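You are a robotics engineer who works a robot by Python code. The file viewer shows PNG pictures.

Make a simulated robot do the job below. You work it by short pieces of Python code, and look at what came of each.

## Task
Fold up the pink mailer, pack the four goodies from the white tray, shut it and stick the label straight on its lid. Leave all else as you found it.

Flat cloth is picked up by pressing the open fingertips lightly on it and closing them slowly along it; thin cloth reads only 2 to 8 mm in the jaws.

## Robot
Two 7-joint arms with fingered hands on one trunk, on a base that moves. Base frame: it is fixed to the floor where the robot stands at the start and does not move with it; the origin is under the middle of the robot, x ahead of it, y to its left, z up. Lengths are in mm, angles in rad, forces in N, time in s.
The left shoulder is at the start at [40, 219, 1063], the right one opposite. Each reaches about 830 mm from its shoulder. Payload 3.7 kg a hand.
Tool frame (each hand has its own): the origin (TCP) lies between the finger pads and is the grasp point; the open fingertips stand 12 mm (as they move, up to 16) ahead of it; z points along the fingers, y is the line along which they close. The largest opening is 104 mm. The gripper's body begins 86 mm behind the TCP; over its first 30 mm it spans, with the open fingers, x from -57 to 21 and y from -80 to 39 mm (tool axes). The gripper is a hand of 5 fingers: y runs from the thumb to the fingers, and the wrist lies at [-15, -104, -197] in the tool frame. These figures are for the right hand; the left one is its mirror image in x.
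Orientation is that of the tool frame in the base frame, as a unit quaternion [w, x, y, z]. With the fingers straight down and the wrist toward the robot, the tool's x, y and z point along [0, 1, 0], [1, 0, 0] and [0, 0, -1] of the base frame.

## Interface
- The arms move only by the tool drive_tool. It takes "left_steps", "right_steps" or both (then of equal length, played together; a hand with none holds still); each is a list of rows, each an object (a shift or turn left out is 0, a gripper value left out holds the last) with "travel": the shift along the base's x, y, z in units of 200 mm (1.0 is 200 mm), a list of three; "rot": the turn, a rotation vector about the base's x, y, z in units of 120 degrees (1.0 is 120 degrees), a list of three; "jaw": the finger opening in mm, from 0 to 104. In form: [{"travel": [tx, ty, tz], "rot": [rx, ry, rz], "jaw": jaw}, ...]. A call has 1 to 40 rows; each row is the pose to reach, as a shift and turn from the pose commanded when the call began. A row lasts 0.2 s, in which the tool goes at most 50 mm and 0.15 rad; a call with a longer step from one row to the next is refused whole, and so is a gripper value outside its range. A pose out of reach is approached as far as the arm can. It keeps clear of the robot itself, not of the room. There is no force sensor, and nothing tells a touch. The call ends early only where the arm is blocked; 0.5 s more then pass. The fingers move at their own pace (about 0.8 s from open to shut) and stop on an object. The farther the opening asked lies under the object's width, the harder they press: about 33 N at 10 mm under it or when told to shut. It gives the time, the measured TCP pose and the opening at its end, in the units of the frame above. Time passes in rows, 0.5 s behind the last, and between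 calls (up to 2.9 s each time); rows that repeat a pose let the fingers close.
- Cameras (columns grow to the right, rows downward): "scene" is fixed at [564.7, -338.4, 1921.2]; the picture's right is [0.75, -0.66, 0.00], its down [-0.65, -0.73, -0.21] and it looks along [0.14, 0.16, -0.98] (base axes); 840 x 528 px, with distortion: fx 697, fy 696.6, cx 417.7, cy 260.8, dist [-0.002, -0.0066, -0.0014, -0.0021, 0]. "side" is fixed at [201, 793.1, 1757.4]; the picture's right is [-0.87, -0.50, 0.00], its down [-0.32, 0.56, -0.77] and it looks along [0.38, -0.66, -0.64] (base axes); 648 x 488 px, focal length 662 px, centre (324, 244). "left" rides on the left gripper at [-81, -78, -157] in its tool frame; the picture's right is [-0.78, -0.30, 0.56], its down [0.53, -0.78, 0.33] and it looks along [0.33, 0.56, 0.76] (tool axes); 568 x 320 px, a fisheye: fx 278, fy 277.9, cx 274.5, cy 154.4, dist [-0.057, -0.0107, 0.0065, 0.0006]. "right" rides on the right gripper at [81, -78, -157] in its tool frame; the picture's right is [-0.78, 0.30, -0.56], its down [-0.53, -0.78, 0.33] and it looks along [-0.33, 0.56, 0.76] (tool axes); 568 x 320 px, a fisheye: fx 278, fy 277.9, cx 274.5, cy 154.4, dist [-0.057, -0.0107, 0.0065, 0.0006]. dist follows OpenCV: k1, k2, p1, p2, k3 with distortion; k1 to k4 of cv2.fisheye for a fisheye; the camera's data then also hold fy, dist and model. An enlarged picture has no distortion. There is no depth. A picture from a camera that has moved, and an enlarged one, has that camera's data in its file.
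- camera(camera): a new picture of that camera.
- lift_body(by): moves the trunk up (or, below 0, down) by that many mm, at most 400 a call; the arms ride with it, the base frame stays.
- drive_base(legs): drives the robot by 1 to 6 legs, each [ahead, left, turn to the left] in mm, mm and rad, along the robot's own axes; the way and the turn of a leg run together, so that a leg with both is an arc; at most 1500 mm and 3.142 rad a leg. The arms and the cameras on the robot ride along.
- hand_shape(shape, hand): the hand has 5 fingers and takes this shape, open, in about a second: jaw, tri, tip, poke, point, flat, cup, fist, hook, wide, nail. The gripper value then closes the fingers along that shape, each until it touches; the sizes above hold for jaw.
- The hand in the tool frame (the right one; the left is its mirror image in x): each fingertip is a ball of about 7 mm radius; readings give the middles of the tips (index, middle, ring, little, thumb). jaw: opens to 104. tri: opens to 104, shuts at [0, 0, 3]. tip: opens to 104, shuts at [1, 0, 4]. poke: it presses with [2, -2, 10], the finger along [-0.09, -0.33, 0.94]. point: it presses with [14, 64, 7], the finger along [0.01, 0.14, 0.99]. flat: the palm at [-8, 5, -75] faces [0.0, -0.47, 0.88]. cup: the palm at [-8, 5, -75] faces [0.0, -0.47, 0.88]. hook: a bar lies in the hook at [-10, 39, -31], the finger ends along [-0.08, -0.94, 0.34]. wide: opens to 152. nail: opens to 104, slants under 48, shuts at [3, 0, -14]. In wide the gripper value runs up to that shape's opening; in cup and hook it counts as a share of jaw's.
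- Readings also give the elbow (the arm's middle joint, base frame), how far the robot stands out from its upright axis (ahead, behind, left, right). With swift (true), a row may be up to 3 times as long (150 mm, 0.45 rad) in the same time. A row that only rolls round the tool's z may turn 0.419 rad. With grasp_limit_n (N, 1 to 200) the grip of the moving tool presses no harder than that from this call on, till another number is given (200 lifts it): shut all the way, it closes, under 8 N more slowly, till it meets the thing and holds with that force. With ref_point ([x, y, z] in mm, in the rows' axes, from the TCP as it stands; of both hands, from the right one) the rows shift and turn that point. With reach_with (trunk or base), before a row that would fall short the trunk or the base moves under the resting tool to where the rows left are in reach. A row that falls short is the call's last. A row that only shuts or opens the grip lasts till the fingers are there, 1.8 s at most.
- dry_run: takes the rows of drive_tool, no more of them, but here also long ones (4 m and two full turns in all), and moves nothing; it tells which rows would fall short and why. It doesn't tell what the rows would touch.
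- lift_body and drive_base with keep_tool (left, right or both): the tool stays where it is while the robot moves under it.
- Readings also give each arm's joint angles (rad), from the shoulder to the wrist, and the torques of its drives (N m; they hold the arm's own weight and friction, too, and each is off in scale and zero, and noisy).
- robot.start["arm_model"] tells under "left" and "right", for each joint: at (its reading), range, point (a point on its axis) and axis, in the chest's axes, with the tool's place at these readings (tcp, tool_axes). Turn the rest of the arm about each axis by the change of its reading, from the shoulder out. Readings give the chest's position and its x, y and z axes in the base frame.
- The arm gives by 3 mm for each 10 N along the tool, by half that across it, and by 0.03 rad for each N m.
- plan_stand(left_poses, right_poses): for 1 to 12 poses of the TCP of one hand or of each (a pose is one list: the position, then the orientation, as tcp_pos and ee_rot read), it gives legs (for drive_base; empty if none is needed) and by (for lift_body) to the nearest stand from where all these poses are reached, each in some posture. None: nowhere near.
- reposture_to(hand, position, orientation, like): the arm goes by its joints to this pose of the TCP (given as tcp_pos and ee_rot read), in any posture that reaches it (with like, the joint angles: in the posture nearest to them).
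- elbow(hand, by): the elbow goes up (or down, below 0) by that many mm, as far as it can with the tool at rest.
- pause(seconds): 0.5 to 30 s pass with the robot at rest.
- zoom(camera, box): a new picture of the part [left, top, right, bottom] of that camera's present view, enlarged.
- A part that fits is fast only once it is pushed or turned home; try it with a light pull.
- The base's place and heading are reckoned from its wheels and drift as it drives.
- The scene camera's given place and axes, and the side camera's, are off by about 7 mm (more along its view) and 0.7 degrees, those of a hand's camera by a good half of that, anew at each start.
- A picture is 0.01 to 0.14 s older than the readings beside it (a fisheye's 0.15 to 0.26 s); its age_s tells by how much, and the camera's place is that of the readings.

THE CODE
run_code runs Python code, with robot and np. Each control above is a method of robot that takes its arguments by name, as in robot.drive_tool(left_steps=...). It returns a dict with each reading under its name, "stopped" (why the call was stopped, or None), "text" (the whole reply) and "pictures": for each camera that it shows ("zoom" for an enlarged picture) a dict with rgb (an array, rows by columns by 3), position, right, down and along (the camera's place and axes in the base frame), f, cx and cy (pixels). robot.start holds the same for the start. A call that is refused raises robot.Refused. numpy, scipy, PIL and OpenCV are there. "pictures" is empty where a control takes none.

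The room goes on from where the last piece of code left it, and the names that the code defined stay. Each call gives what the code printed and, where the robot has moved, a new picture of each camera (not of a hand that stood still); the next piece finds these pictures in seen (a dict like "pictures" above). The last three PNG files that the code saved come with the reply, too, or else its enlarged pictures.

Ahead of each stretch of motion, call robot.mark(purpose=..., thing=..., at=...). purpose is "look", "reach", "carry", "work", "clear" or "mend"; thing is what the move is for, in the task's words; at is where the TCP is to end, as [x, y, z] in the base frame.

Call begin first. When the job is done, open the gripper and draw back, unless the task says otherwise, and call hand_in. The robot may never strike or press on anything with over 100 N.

Request:
begin()

```text
The code runs in /workdir/runs/start0.
t: 0.0
left_tcp_pos: [482.3, 225.7, 1046.4]
left_ee_rot: [0.0, 0.707, 0.707, -0.001]
left_finger_gap: 103.9
left_shape: jaw
left_fingertips: [[-6.5, 58.4, 3.3], [11.0, 58.6, 3.9], [27.7, 59.8, -0.2], [43.4, 57.3, -18.3], [0.6, -58.8, 1.8]]
left_joint angles: [1.503, 0.822, -0.826, 1.923, 1.18, -1.88, 0.86]
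left_joint torques: [14.8, -1.65, 6.43, 0.58, -0.53, 0.34, 0.3]
left_elbow: [266.4, 442.0, 1061.0]
right_tcp_pos: [448.6, -199.8, 994.0]
right_ee_rot: [0.0, 0.707, 0.708, 0.0]
right_finger_gap: 103.7
right_shape: jaw
right_fingertips: [[6.5, 57.9, 3.2], [-11.1, 58.4, 4.0], [-28.2, 58.9, -0.2], [-43.3, 57.4, -19.2], [0.3, -58.8, 1.5]]
right_joint angles: [1.419, 0.871, -0.897, 2.138, -1.979, 1.827, -2.1]
right_joint torques: [12.94, -0.08, 6.38, -0.38, -0.65, -0.42, 0.12]
right_elbow: [257.2, -454.2, 1043.8]
trunk travel left (down, up): [-300.0, 171.0]
robot x, y, heading: [0.3, 0.0, -0.001]
stands out: [558.0, 398.0, 520.0, 526.0]
chest position: [2.0, 0.3, 1062.3]
chest axes: [[1.0, 0.0, -0.0017], [0.0, 1.0, 0.0], [0.0017, 0.0, 1.0]]
at 0 s; pictures: scene, right, left, side
```

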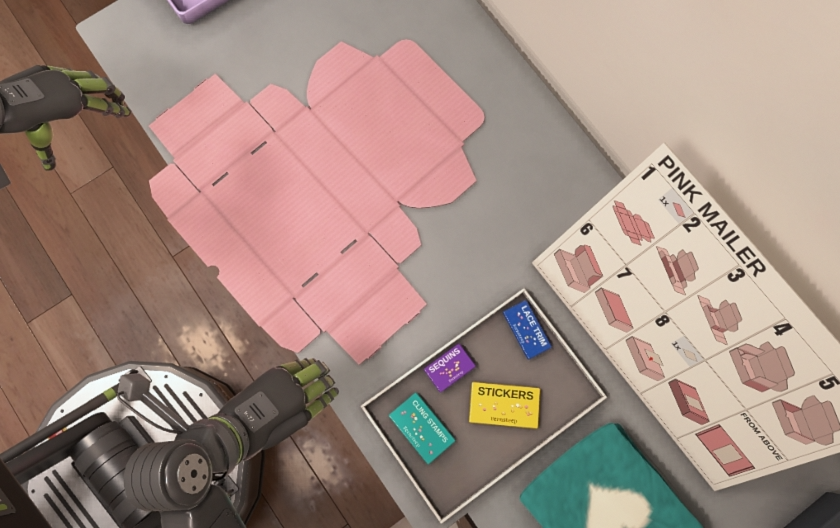

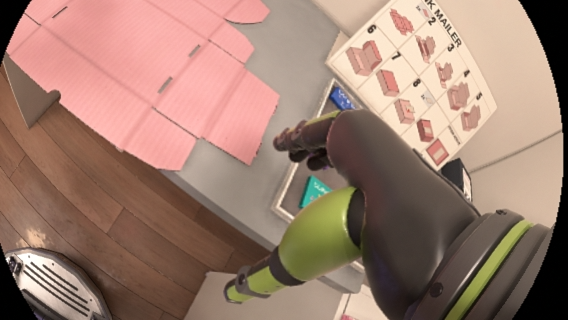

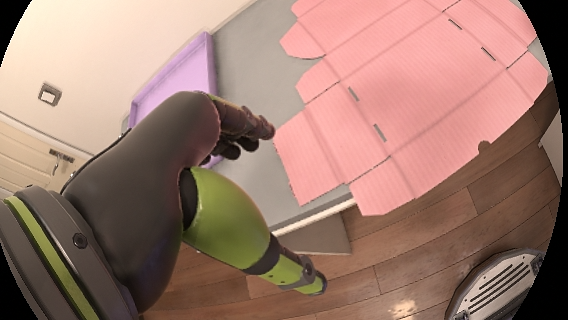

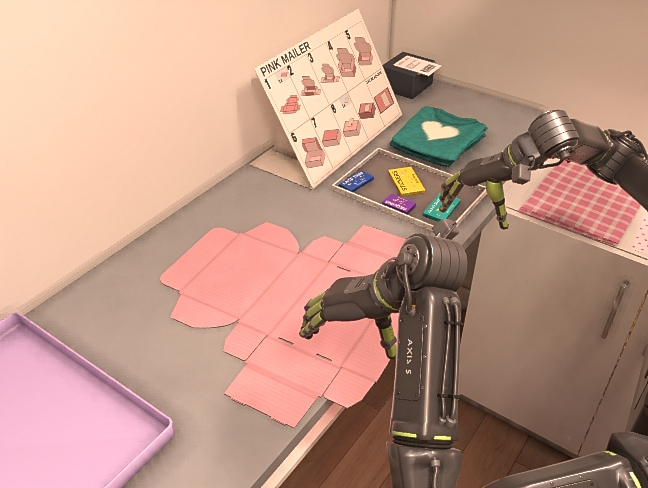

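```python
import pickle, cv2, json
from PIL import Image
print({k:(v if k not in('pictures','text') else '') for k,v in robot.start.items()})
for k,p in robot.start['pictures'].items():
    print(k,{a:b for a,b in p.items() if a!='rgb'})
r=robot.zoom(camera='scene',box=[530,130,840,330])
r=robot.zoom(camera='scene',box=[530,200,730,400])
r=robot.zoom(camera='scene',box=[640,300,840,500])
```

```text
{'stopped': None, 'text': '', 't': 0.0, 'left_tcp_pos': [482.3, 225.7, 1046.4], 'left_ee_rot': [0.0, 0.707, 0.707, -0.001], 'left_finger_gap': 103.9, 'left_shape': 'jaw', 'left_fingertips': [[-6.5, 58.4, 3.3], [11.0, 58.6, 3.9], [27.7, 59.8, -0.2], [43.4, 57.3, -18.3], [0.6, -58.8, 1.8]], 'left_joint angles': [1.503, 0.822, -0.826, 1.923, 1.18, -1.88, 0.86], 'left_joint torques': [14.8, -1.65, 6.43, 0.58, -0.53, 0.34, 0.3], 'left_elbow': [266.4, 442.0, 1061.0], 'right_tcp_pos': [448.6, -199.8, 994.0], 'right_ee_rot': [0.0, 0.707, 0.708, 0.0], 'right_finger_gap': 103.7, 'right_shape': 'jaw', 'right_fingertips': [[6.5, 57.9, 3.2], [-11.1, 58.4, 4.0], [-28.2, 58.9, -0.2], [-43.3, 57.4, -19.2], [0.3, -58.8, 1.5]], 'right_joint angles': [1.419, 0.871, -0.897, 2.138, -1.979, 1.827, -2.1], 'right_joint torques': [12.94, -0.08, 6.38, -0.38, -0.65, -0.42, 0.12], 'right_elbow': [257.2, -454.2, 1043.8], 'trunk travel left (down, up)': [-300.0, 171.0], 'robot x, y, heading': [0.3, 0.0, -0.001], 'stands out': [558.0, 398.0, 520.0, 526.0], 'chest position': [2.0, 0.3, 1062.3], 'chest axes': [[1.0, 0.0, -0.0017], [0.0, 1.0, 0.0], [0.0017, 0.0, 1.0]], 'pictures': '', 'arm_model': {'left': {'at': [1.5036, 0.82153, -0.82502, 1.92265, 1.17984, -1.88059, 0.86062], 'range': [[-1.15192, 2.96706], [-0.40143, 2.56563], [-2.56563, 2.56563], [0.03491, 2.51327], [-2.86234, 2.86234], [-2.00713, 2.00713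], [-3.00197, 3.00197]], 'point': [[38.3, 150.6, 0.7], [38.3, 219.1, 0.7], [102.9, 288.8, -3.6], [265.5, 441.3, -0.7], [311.4, 384.0, 60.8], [373.4, 240.2, 183.8], [406.6, 240.2, 140.0]], 'axis': [[0.0, -1.0, 0.0], [0.0656, 0.0, 0.9978], [-0.6797, -0.7321, 0.0446], [0.4476, -0.4622, -0.7656], [-0.3113, 0.722, -0.6179], [-0.6045, -0.6521, -0.4576], [-0.6035, 0.0, 0.7973]], 'slides': [False, False, False, False, False, False, False], 'tcp': [478.2, 225.2, -13.2], 'tool_axes': [[-0.0002, 1.0, -0.0001], [1.0, 0.0002, 0.0021], [0.0021, -0.0001, -1.0]]}, 'right': {'at': [1.41948, 0.87109, -0.8964, 2.13733, -1.97903, 1.82806, -2.09911], 'range': [[-1.15192, 2.96706], [-0.40143, 2.56563], [-2.56563, 2.56563], [0.03491, 2.51327], [-2.86234, 2.86234], [-2.00713, 2.00713], [-3.00197, 3.00197]], 'point': [[38.3, -150.7, 0.6], [38.3, -219.2, 0.6], [98.8, -292.0, -8.5], [253.9, -451.8, -19.3], [294.0, -381.1, 31.4], [340.9, -214.8, 130.4], [374.1, -214.8, 86.6]], 'axis': [[0.0, -1.0, 0.0], [-0.1491, 0.0, -0.9888], [0.6367, -0.7651, -0.0961], [-0.3559, -0.4021, 0.8436], [0.2354, 0.835, 0.4974], [-0.6888, 0.5044, -0.5207], [0.6032, 0.0002, -0.7976]], 'slides': [False, False, False, False, False, False, False], 'tcp': [445.7, -199.8, -66.6], 'tool_axes': [[0.0001, 1.0, 0.0004], [1.0, -0.0002, 0.0017], [0.0017, 0.0004, -1.0]]}}}
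scene {'position': array([ 564.7, -338.4, 1921.2]), 'right': array([ 0.7481, -0.6636,  0.    ]), 'down': array([-0.6486, -0.7311, -0.2119]), 'along': array([ 0.1406,  0.1585, -0.9773]), 'f': 697.0, 'cx': 417.7, 'cy': 260.8, 'fy': 696.6, 'dist': array([-0.002 , -0.0066, -0.0014, -0.0021,  0.    ]), 'model': 'radial', 'age_s': 0.103}
right {'position': array([ 370.6, -119.6, 1150.8]), 'right': array([ 0.297 , -0.7757,  0.5568]), 'down': array([-0.7775, -0.535 , -0.3306]), 'along': array([ 0.5543, -0.3348, -0.762 ]), 'f': 278.0, 'cx': 274.5, 'cy': 154.4, 'fy': 277.9, 'dist': array([-0.057 , -0.0107,  0.0065,  0.0006]), 'model': 'fisheye', 'age_s': 0.161}
left {'position': array([ 404.3,  142.8, 1204.3]), 'right': array([-0.2978, -0.7755, -0.5568]), 'down': array([-0.7767,  0.5359, -0.3309]), 'along': array([ 0.555 ,  0.334 , -0.7618]), 'f': 278.0, 'cx': 274.5, 'cy': 154.4, 'fy': 277.9, 'dist': array([-0.057 , -0.0107,  0.0065,  0.0006]), 'model': 'fisheye', 'age_s': 0.196}
side {'position': array([ 201. ,  793.1, 1757.4]), 'right': array([-0.8675, -0.4975,  0.    ]), 'down': array([-0.3197,  0.5575, -0.7661]), 'along': array([ 0.3811, -0.6646, -0.6427]), 'f': 662.3, 'cx': 324.0, 'cy': 244.0, 'age_s': 0.086}
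at 0 s; pictures: 002_zoom.png, 003_zoom.png, 004_zoom.png
```

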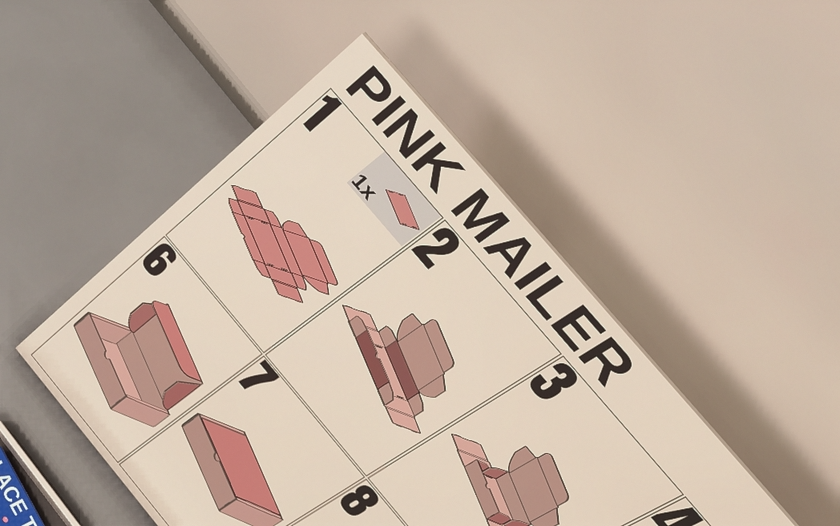

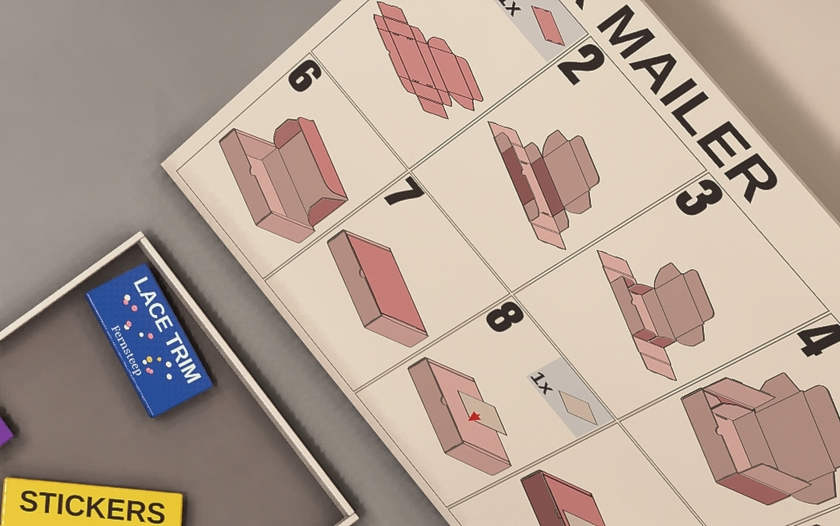

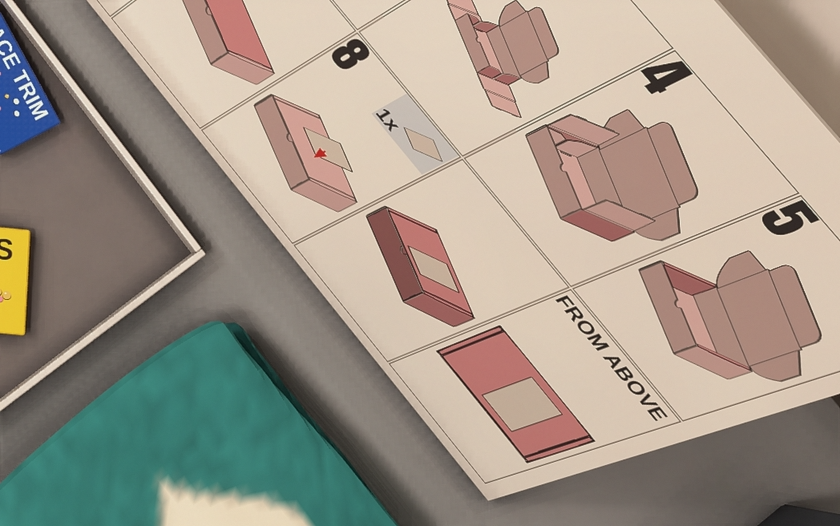

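```python
def zoom(cam,box):
    r=robot.zoom(camera=cam,box=box); return r['pictures']['zoom']
z1=zoom('side',[250,0,420,128])
z2=zoom('side',[270,80,400,190])
z3=zoom('side',[370,35,470,110])
print({a:b for a,b in z3.items() if a!='rgb'})
```

```text
{'position': array([ 201. ,  793.1, 1757.4]), 'right': array([-0.8675, -0.4975,  0.    ]), 'down': array([-0.3197,  0.5575, -0.7661]), 'along': array([ 0.3811, -0.6646, -0.6427]), 'f': 4292.0, 'cx': -298.1, 'cy': 1355.3, 'age_s': 0.086}
at 0 s; pictures: 005_zoom.png, 006_zoom.png, 007_zoom.png
```

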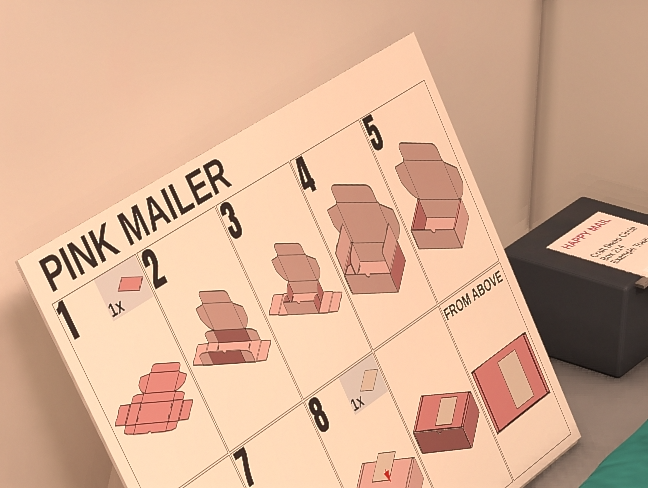

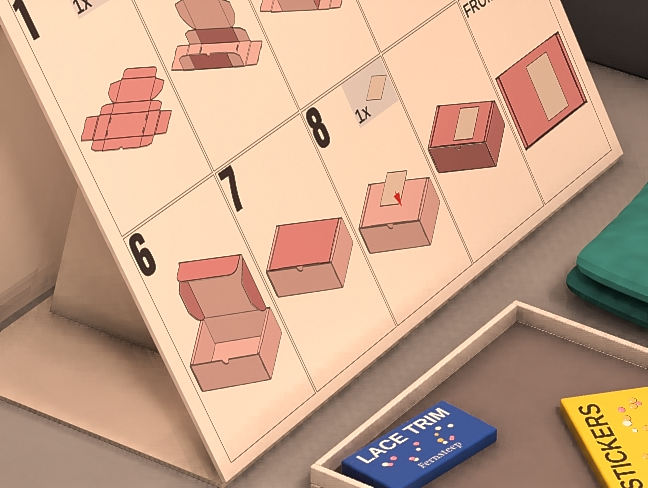

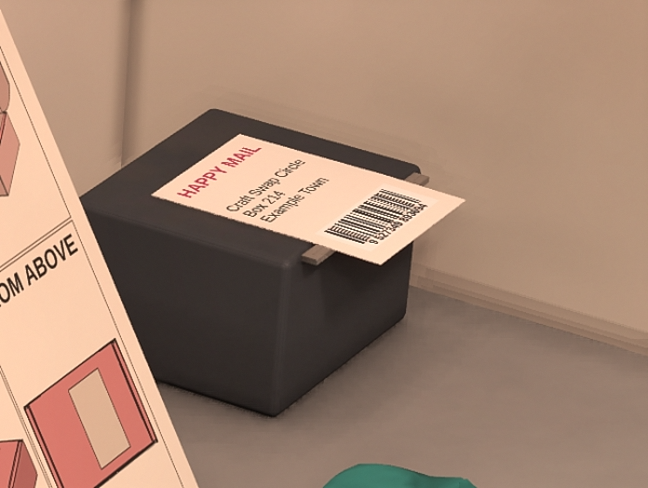

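```python
def ray(p,u,v):
    f=p['f']; fy=p.get('fy',f)
    K=np.array([[f,0,p['cx']],[0,fy,p['cy']],[0,0,1.]])
    pt=np.array([[[u,v]]],float)
    m=p.get('model')
    if m=='fisheye': xy=cv2.fisheye.undistortPoints(pt,K,np.array(p['dist'],float))[0,0]
    elif m=='radial': xy=cv2.undistortPoints(pt,K,np.array(p['dist'],float))[0,0]
    else: xy=np.array([(u-p['cx'])/f,(v-p['cy'])/fy])
    d=xy[0]*np.array(p['right'])+xy[1]*np.array(p['down'])+np.array(p['along'])
    return np.array(p['position'],float),d/np.linalg.norm(d)
def proj(p,X):
    X=np.atleast_2d(np.array(X,float))-np.array(p['position'])
    C=np.stack([X@np.array(p['right']),X@np.array(p['down']),X@np.array(p['along'])],1)
    f=p['f']; fy=p.get('fy',f)
    K=np.array([[f,0,p['cx']],[0,fy,p['cy']],[0,0,1.]])
    m=p.get('model')
    if m=='fisheye':
        r=np.hypot(C[:,0],C[:,1]); th=np.arctan2(r,C[:,2]); k=p['dist']
        td=th*(1+k[0]*th**2+k[1]*th**4+k[2]*th**6+k[3]*th**8)
        return np.stack([f*td*C[:,0]/np.maximum(r,1e-9)+p['cx'],fy*td*C[:,1]/np.maximum(r,1e-9)+p['cy']],1)
    if m=='radial':
        return cv2.projectPoints(C.reshape(-1,1,3),np.zeros(3),np.zeros(3),K,np.array(p['dist'],float))[0][:,0]
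    return np.stack([f*C[:,0]/C[:,2]+p['cx'],fy*C[:,1]/C[:,2]+p['cy']],1)
def onz(p,u,v,z):
    o,d=ray(p,u,v); return o+d*(z-o[2])/d[2]
def tri(obs):
    A=np.zeros((3,3));b=np.zeros(3);R=[]
    for p,u,v in obs:
        o,d=ray(p,u,v); M=np.eye(3)-np.outer(d,d); A+=M;b+=M@o;R.append((o,M))
    X=np.linalg.solve(A,b)
    return X,[round(float(np.linalg.norm(M@(X-o))),1) for o,M in R]
np.set_printoptions(precision=1,suppress=True)
S0=robot.start['pictures']
def rect(box,ang,name):
    z=zoom('scene',box)
    return z
# rectify card w/ homography from scene
card=np.float32([[665,142],[840,0],[0,0],[533,262]])
ims=[]
def panel(cx,cy,h=45):
    z=zoom('scene',[int(cx-h*1.6),int(cy-h),int(cx+h*1.6),int(cy+h)])
    return z
def card_view(z,quad,W=500,H=700):
    # quad in the scene px
    pts=[]
    for u,v in quad:
        o,d=ray(S0['scene'],u,v); pts.append(proj(z,o+d*1000)[0])
    M=cv2.getPerspectiveTransform(np.float32(pts),np.float32([[0,0],[W,0],[W,H],[0,H]]))
    return cv2.warpPerspective(z['rgb'],M,(W,H),flags=cv2.INTER_CUBIC)
out=[]
for c in [(677,270),(718,318),(762,365),(795,415),(578,268),(615,310)]:
    z=zoom('scene',[min(c[0]-70,699),c[1]-44,min(c[0]+70,839),c[1]+44])
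    im=Image.fromarray(z['rgb']).rotate(52,resample=Image.BICUBIC,expand=False)
    out.append(np.array(im)[:,130:730])
Image.fromarray(np.vstack([np.hstack(out[:3]),np.hstack(out[3:])])).save('card.png')
```

```text
at 0 s; pictures: card.png
```

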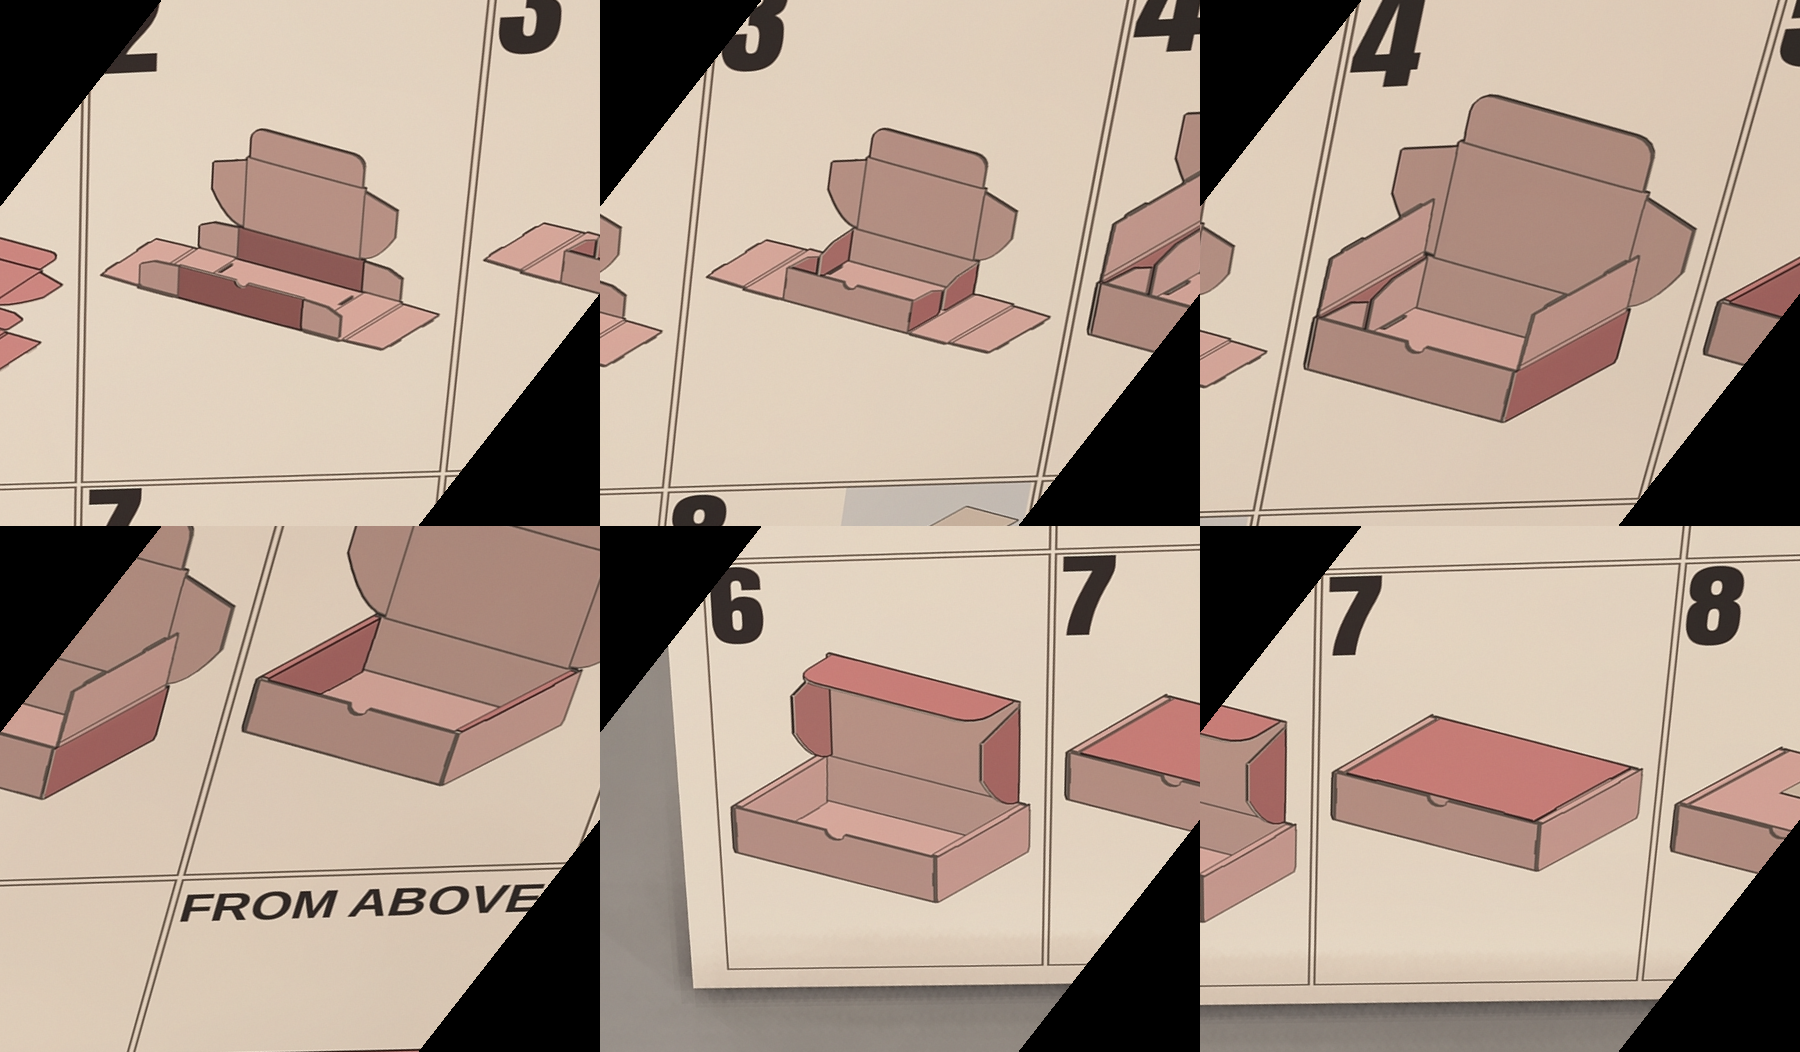

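```python
Z={}
Z['a']=zoom('scene',[135,60,345,192])
Z['b']=zoom('scene',[135,160,345,292])
Z['c']=zoom('scene',[240,240,450,372])
```

```text
at 0 s; pictures: 014_zoom.png, 015_zoom.png, 016_zoom.png
```

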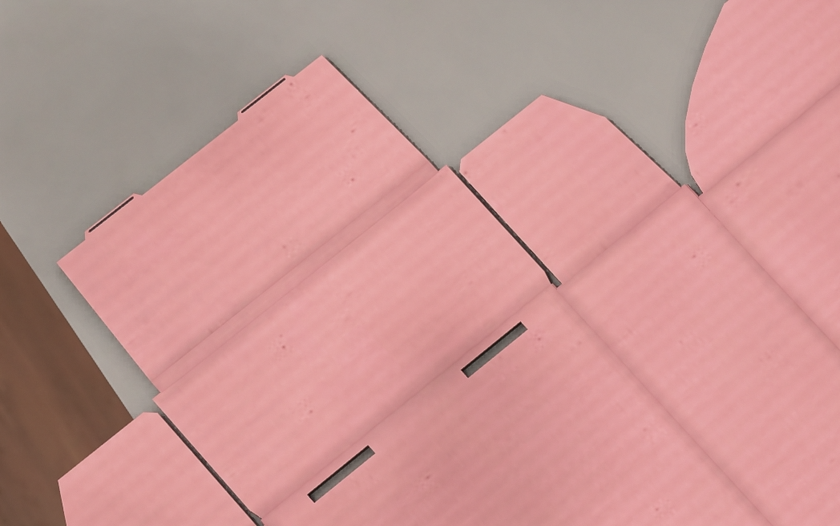

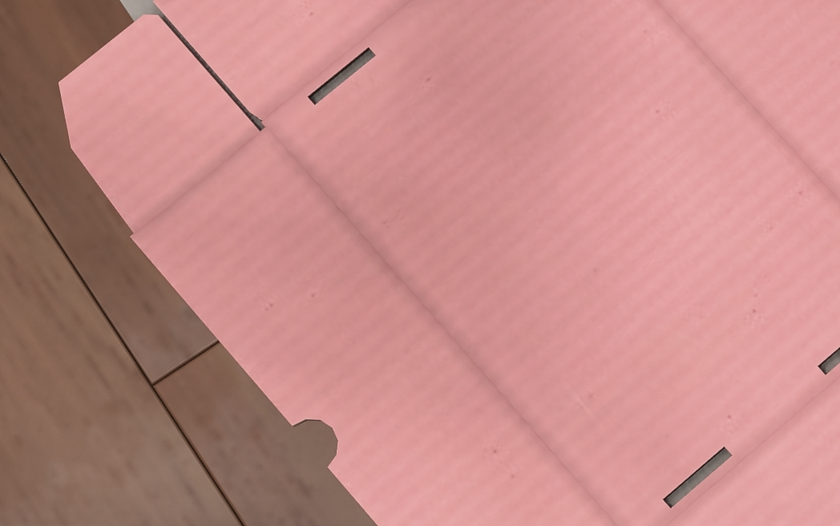

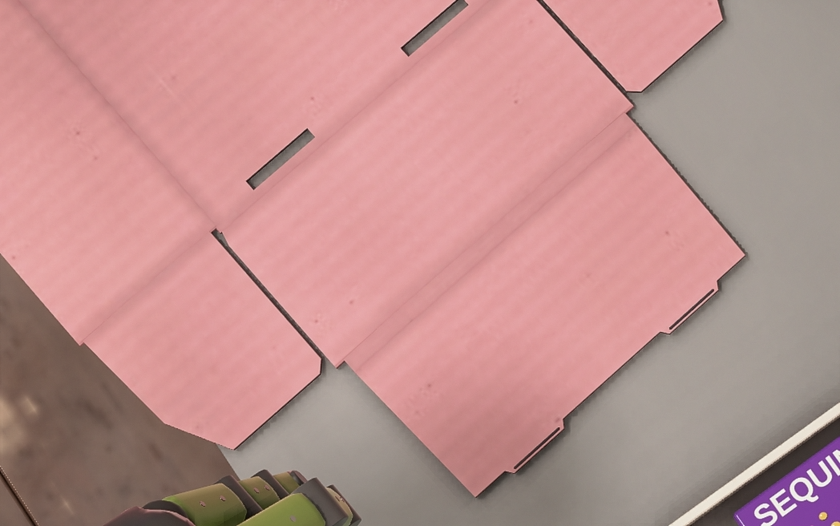

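```python
Z['d']=zoom('scene',[290,25,500,157])
Z['e']=zoom('scene',[290,130,500,262])
Z['s']=zoom('side',[150,210,420,435])
```

```text
at 0 s; pictures: 017_zoom.png, 018_zoom.png, 019_zoom.png
```

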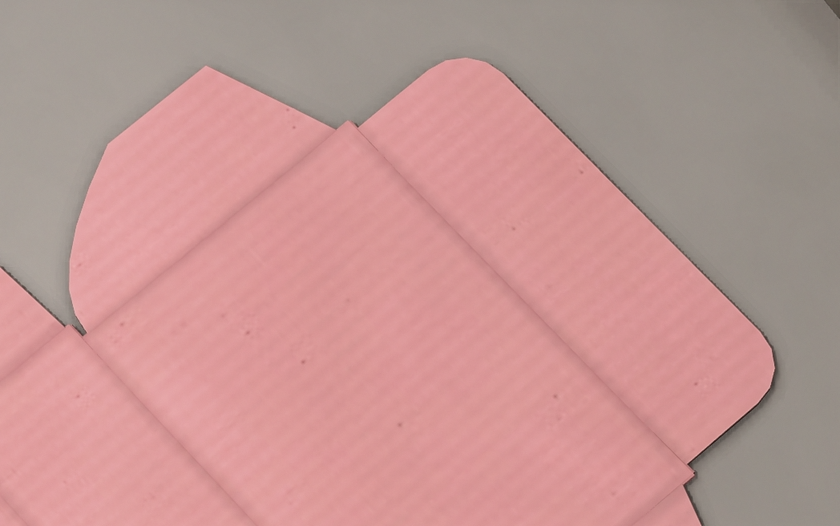

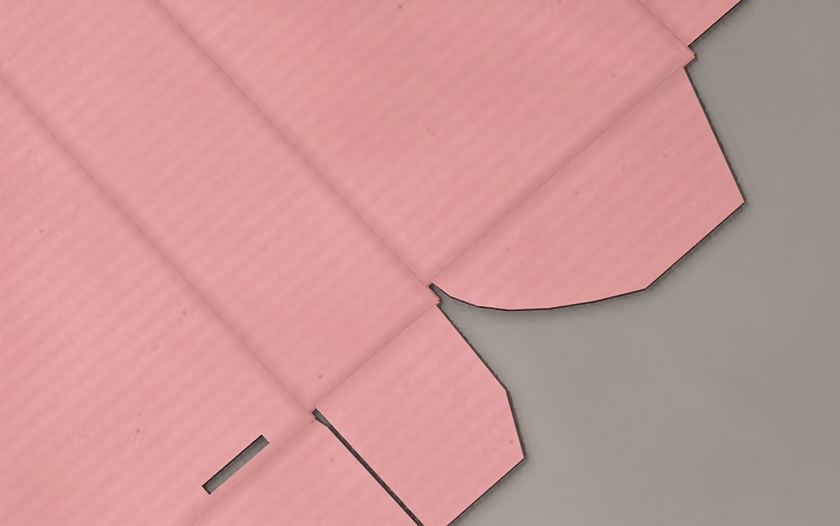

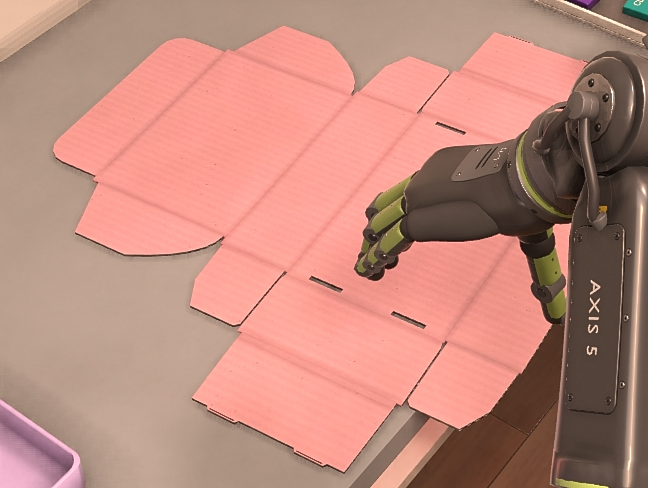

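```python
pairs={
'Linner_back':(('a',323,56),(193,400)),
'Linner_front':(('a',58,263),(346,471)),
'LBear_tip':(('a',541,96),(191,305)),
'LFear_tip':(('b',59,82),(459,429)),
'Ldust_front':(('d',206,66),(76,232)),
'Ldust_back':(('d',108,144),(126,254)),
'Rdust_front':(('e',744,201),(283,26)),
'RBear_tip':(('e',524,457),(410,57)),
'Rinner_back':(('c',745,255),(496,32)),
'lidL':(('d',349,121),(94,179)),
'lidR':(('d',694,473),(227,50)),
'slotL_b':(('a',494,350),(326,284)),
'slotL_f':(('a',341,474),(408,320)),
'slotR_b':(('e',236,464),(450,128)),
}
for k,((n,u,v),(a,b)) in pairs.items():
    X,e=tri([(Z[n],u,v),(Z['s'],a,b)]); print(k,X,e)
```

```text
Linner_back [677.9 287.7 866.9] [1.3, 1.3]
Linner_front [541.9 285.3 870.3] [2.1, 2.1]
LBear_tip [734.1 213.4 868.6] [1.7, 1.7]
LFear_tip [487.6 211.9 869.8] [3.1, 3.1]
Ldust_front [869.6 195.6 867.1] [0.7, 0.7]
Ldust_back [816.1 195.  867.9] [0.8, 0.8]
Rdust_front [ 874.7 -130.9  865.7] [1.6, 1.6]
RBear_tip [ 739.1 -151.3  866.3] [1.7, 1.7]
Rinner_back [ 683.4 -226.8  867.7] [1.7, 1.7]
lidL [897.9 137.1 866.9] [0.8, 0.8]
lidR [901.7 -72.  865.2] [1.5, 1.5]
slotL_b [650.9 140.  868.7] [2.4, 2.4]
slotL_f [572.9 139.6 869. ] [3.0, 3.0]
slotR_b [653.9 -78.7 867.8] [2.7, 2.7]
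at 0 s; pictures: none, as the robot has not moved
```

```python
def topview(p,z,x0,x1,y0,y1,s=2.0,grid=50):
    # picture: up=+x, left=+y
    H=int((x1-x0)*s);W=int((y1-y0)*s)
    xs=x1-(np.arange(H)+.5)/s; ys=y1-(np.arange(W)+.5)/s
    Xg,Yg=np.meshgrid(xs,ys,indexing='ij')
    uv=proj(p,np.stack([Xg.ravel(),Yg.ravel(),np.full(Xg.size,z)],1)).reshape(H,W,2).astype(np.float32)
    im=cv2.remap(np.ascontiguousarray(p['rgb']),uv[...,0],uv[...,1],cv2.INTER_CUBIC)
    if grid:
        ov=im.copy()
        for x in np.arange(np.ceil(x0/grid)*grid,x1,grid):
            r=int((x1-x)*s); cv2.line(ov,(0,r),(W,r),(0,0,255),1); cv2.putText(im,str(int(x)),(2,r-2),0,0.45,(0,0,0),1); cv2.putText(ov,str(int(x)),(2,r-2),0,0.45,(0,0,0),1)
        for y in np.arange(np.ceil(y0/grid)*grid,y1,grid):
            c=int((y1-y)*s); cv2.line(ov,(c,0),(c,H),(0,0,255),1); cv2.putText(im,str(int(y)),(c+2,12),0,0.45,(0,0,0),1);cv2.putText(ov,str(int(y)),(c+2,12),0,0.45,(0,0,0),1)
        im=cv2.addWeighted(im,0.7,ov,0.3,0)
    return im
def save(im,n): Image.fromarray(im).save(n)
save(topview(S0['scene'],867,400,1100,-700,450,1.3),'top.png')
zl=zoom('left',[260,0,568,230]); zr=zoom('right',[0,0,300,190])
save(zl['rgb'],'zl.png');save(zr['rgb'],'zr.png')
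```

```text
at 0 s; pictures: top.png, zl.png, zr.png
```

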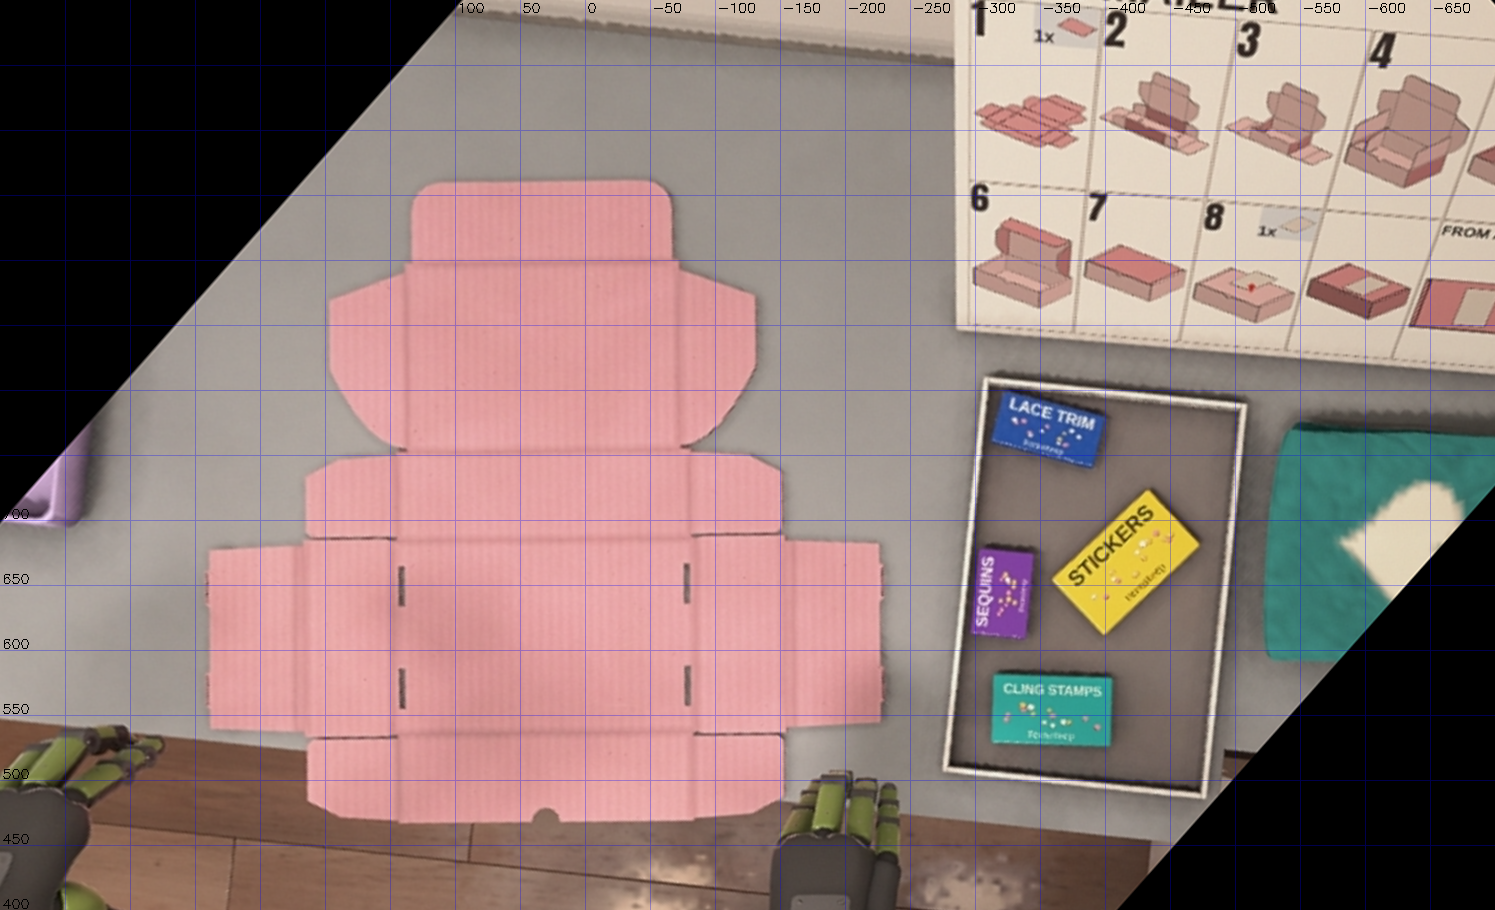

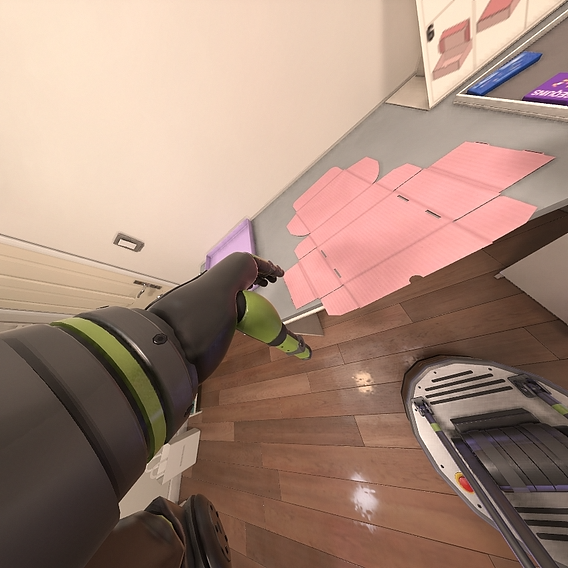

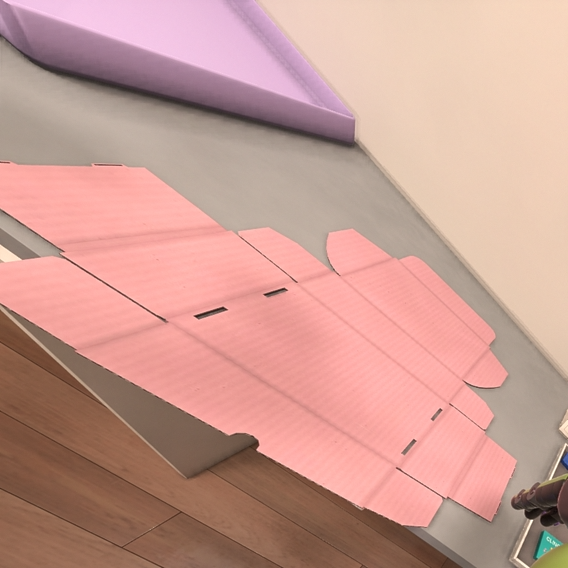

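```python
Z['s1']=zoom('side',[215,350,323,431])
Z['s2']=zoom('side',[155,260,263,341])
Z['s3']=zoom('side',[290,350,398,431])
```

```text
at 0 s; pictures: 022_zoom.png, 023_zoom.png, 024_zoom.png
```

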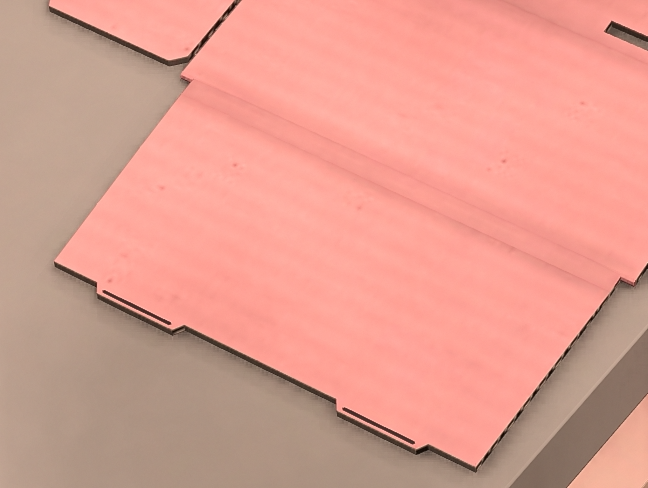

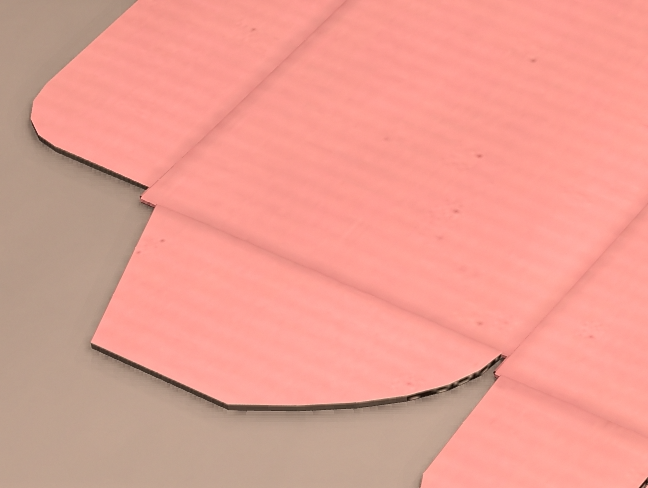

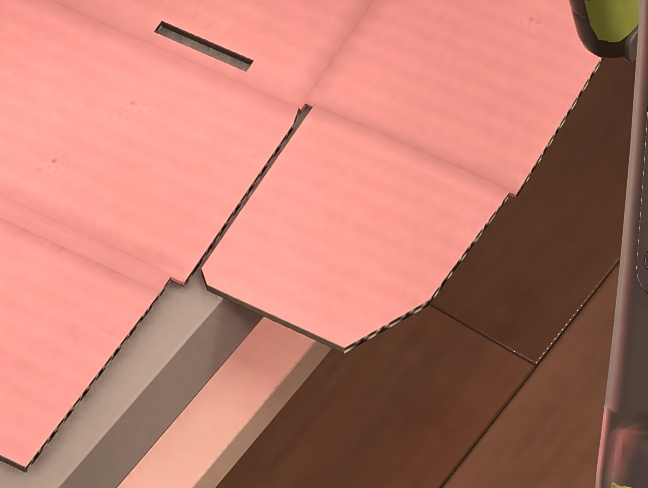

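```python
P={'Linner_back':('a',323,56),'Linner_front':('a',58,263),'Lspine_back':('a',446,166),'Lspine_front':('a',153,401),
'baseLB':('a',557,287),'baseLF':('b',263,127),'baseRF':('c',216,231),'baseRB':('e',315,411),
'LBear_low':('a',461,160),'LBear_tip':('a',541,96),'LBear_top':('a',606,116),'backTopL':('a',684,184),'lidLB':('a',702,194),
'LFear_low':('b',144,15),'LFear_tip':('b',59,82),'LFear_top':('b',71,147),'frontTopL':('b',131,236),'notchL':('b',293,426),'notchR':('b',328,467),'notchB':('b',332,428),
'frontTopR':('c',81,345),'RFear_top':('c',165,423),'RFear_tip':('c',234,448),'RFear_low':('c',320,374),'Rspine_front':('c',338,367),'Rspine_back':('c',634,105),
'Rinner_front':('c',476,496),'Rinner_back':('c',745,255),'RtabF1':('c',514,473),'RtabF2':('c',563,430),'RtabB1':('c',668,333),'RtabB2':('c',717,291),
'slotRF1':('c',247,181),'slotRF2':('c',314,136),'slotRF3':('c',254,189),'slotRF4':('c',307,129),
'lidRB':('e',430,285),'backTopR':('e',438,301),'lidRF':('d',694,473),'lidLF':('d',349,121),'Ldust1':('d',206,66),'Ldust2':('d',108,144),'Ldust0':('d',336,129),'Ldust3':('d',70,280),
'tuckL':('d',359,126),'tuckTopL':('d',505,73),'tuckTopR':('d',764,336),'tuckR':('d',688,463),'Rdust1':('e',744,201),'Rdust2':('e',646,289)}
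W={k:onz(Z[n],u,v,867) for k,(n,u,v) in P.items()}
c=(W['baseLB']+W['baseLF']+W['baseRF']+W['baseRB'])/4
ex=(W['lidRF']+W['lidLF']-W['frontTopL']-W['frontTopR']); ex/=np.linalg.norm(ex); ey=np.cross([0,0,1],ex)
print(c,np.degrees(np.arctan2(ex[1],ex[0])))
for k,X in W.items(): print(k,np.array([(X-c)@ex,(X-c)@ey]))
save(zoom('side',[200,380,344,488])['rgb'],'e1.png')
save(zoom('side',[400,130,600,280])['rgb'],'e2.png')
save(zoom('left',[230,170,380,300])['rgb'],'e3.png')
```

```text
[610.7  29.5 867. ] 0.4317211042722974
Linner_back [ 67.9 256.9]
Linner_front [-68.9 257.3]
Lspine_back [ 74.8 184.9]
Lspine_front [-76.6 184.7]
baseLB [ 74.9 113.8]
baseLF [-76.1 114.4]
baseRF [ -75.7 -114.3]
baseRB [  76.8 -113.9]
LBear_low [ 81.  182.9]
LBear_tip [123.4 182.9]
LBear_top [137.6 158.2]
backTopL [142.  113.7]
lidLB [144.7 105.5]
LFear_low [-82.4 183.3]
LFear_tip [-124.9  183.6]
LFear_top [-137.8  158.9]
frontTopL [-142.6  113.9]
notchL [-142.7   11.1]
notchR [-142.7  -10.6]
notchB [-132.     0.4]
frontTopR [-142.1 -113.7]
RFear_top [-137.2 -157.9]
RFear_tip [-123.8 -182.7]
RFear_low [ -81.5 -183.1]
Rspine_front [ -74.7 -185.6]
Rspine_back [  76.7 -184.9]
Rinner_front [ -67.6 -257.5]
Rinner_back [  69.2 -257.4]
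RtabF1 [ -51.3 -260.6]
RtabF2 [ -26.9 -260.8]
RtabB1 [  27.2 -260. ]
RtabB2 [  51.9 -260.5]
slotRF1 [ -54.2 -107.3]
slotRF2 [ -23.6 -111.1]
slotRF3 [ -54.3 -111.5]
slotRF4 [ -23.8 -107.2]
lidRB [ 144.6 -105.6]
backTopR [ 142.5 -112.7]
lidRF [ 288.1 -104.8]
lidLF [287.2 105. ]
Ldust1 [259.4 163.8]
Ldust2 [206.1 164. ]
Ldust0 [280.8 105.9]
Ldust3 [155.2 128. ]
tuckL [288.8 100.5]
tuckTopL [349.9  77.9]
tuckTopR [349.7 -80.3]
tuckR [ 289.2 -100. ]
Rdust1 [ 260.8 -163.3]
Rdust2 [ 207.  -164.1]
at 0 s; pictures: e1.png, e2.png, e3.png
```

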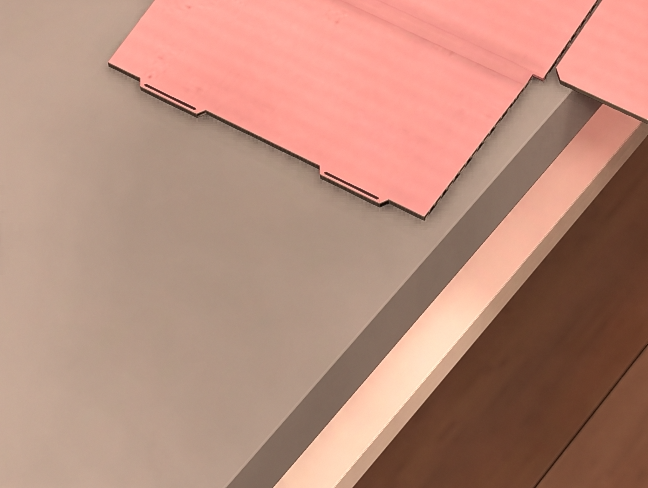

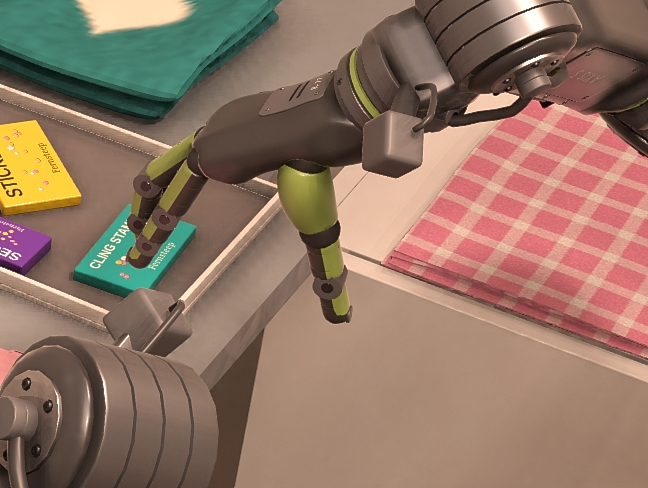

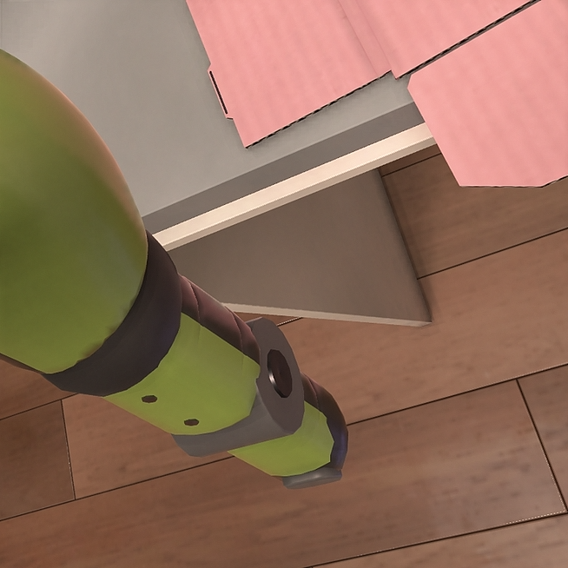

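```python
a=zoom('right',[205,255,275,320])['rgb']; b=zoom('right',[262,110,342,185])['rgb']
c_=zoom('left',[215,95,295,170])['rgb']; d=zoom('left',[280,245,345,305])['rgb']
save(np.vstack([np.hstack([a,b]),np.hstack([c_,d])]),'tips.png')
a=zoom('scene',[0,50,140,180])['rgb']; b=zoom('scene',[230,340,370,440])['rgb']
save(np.vstack([a,b]),'h.png')
save(np.hstack([zoom('right',[150,0,568,320])['rgb'],zoom('right',[0,100,350,320])['rgb']]),'room.png')
```

```text
at 0 s; pictures: tips.png, h.png, room.png
```

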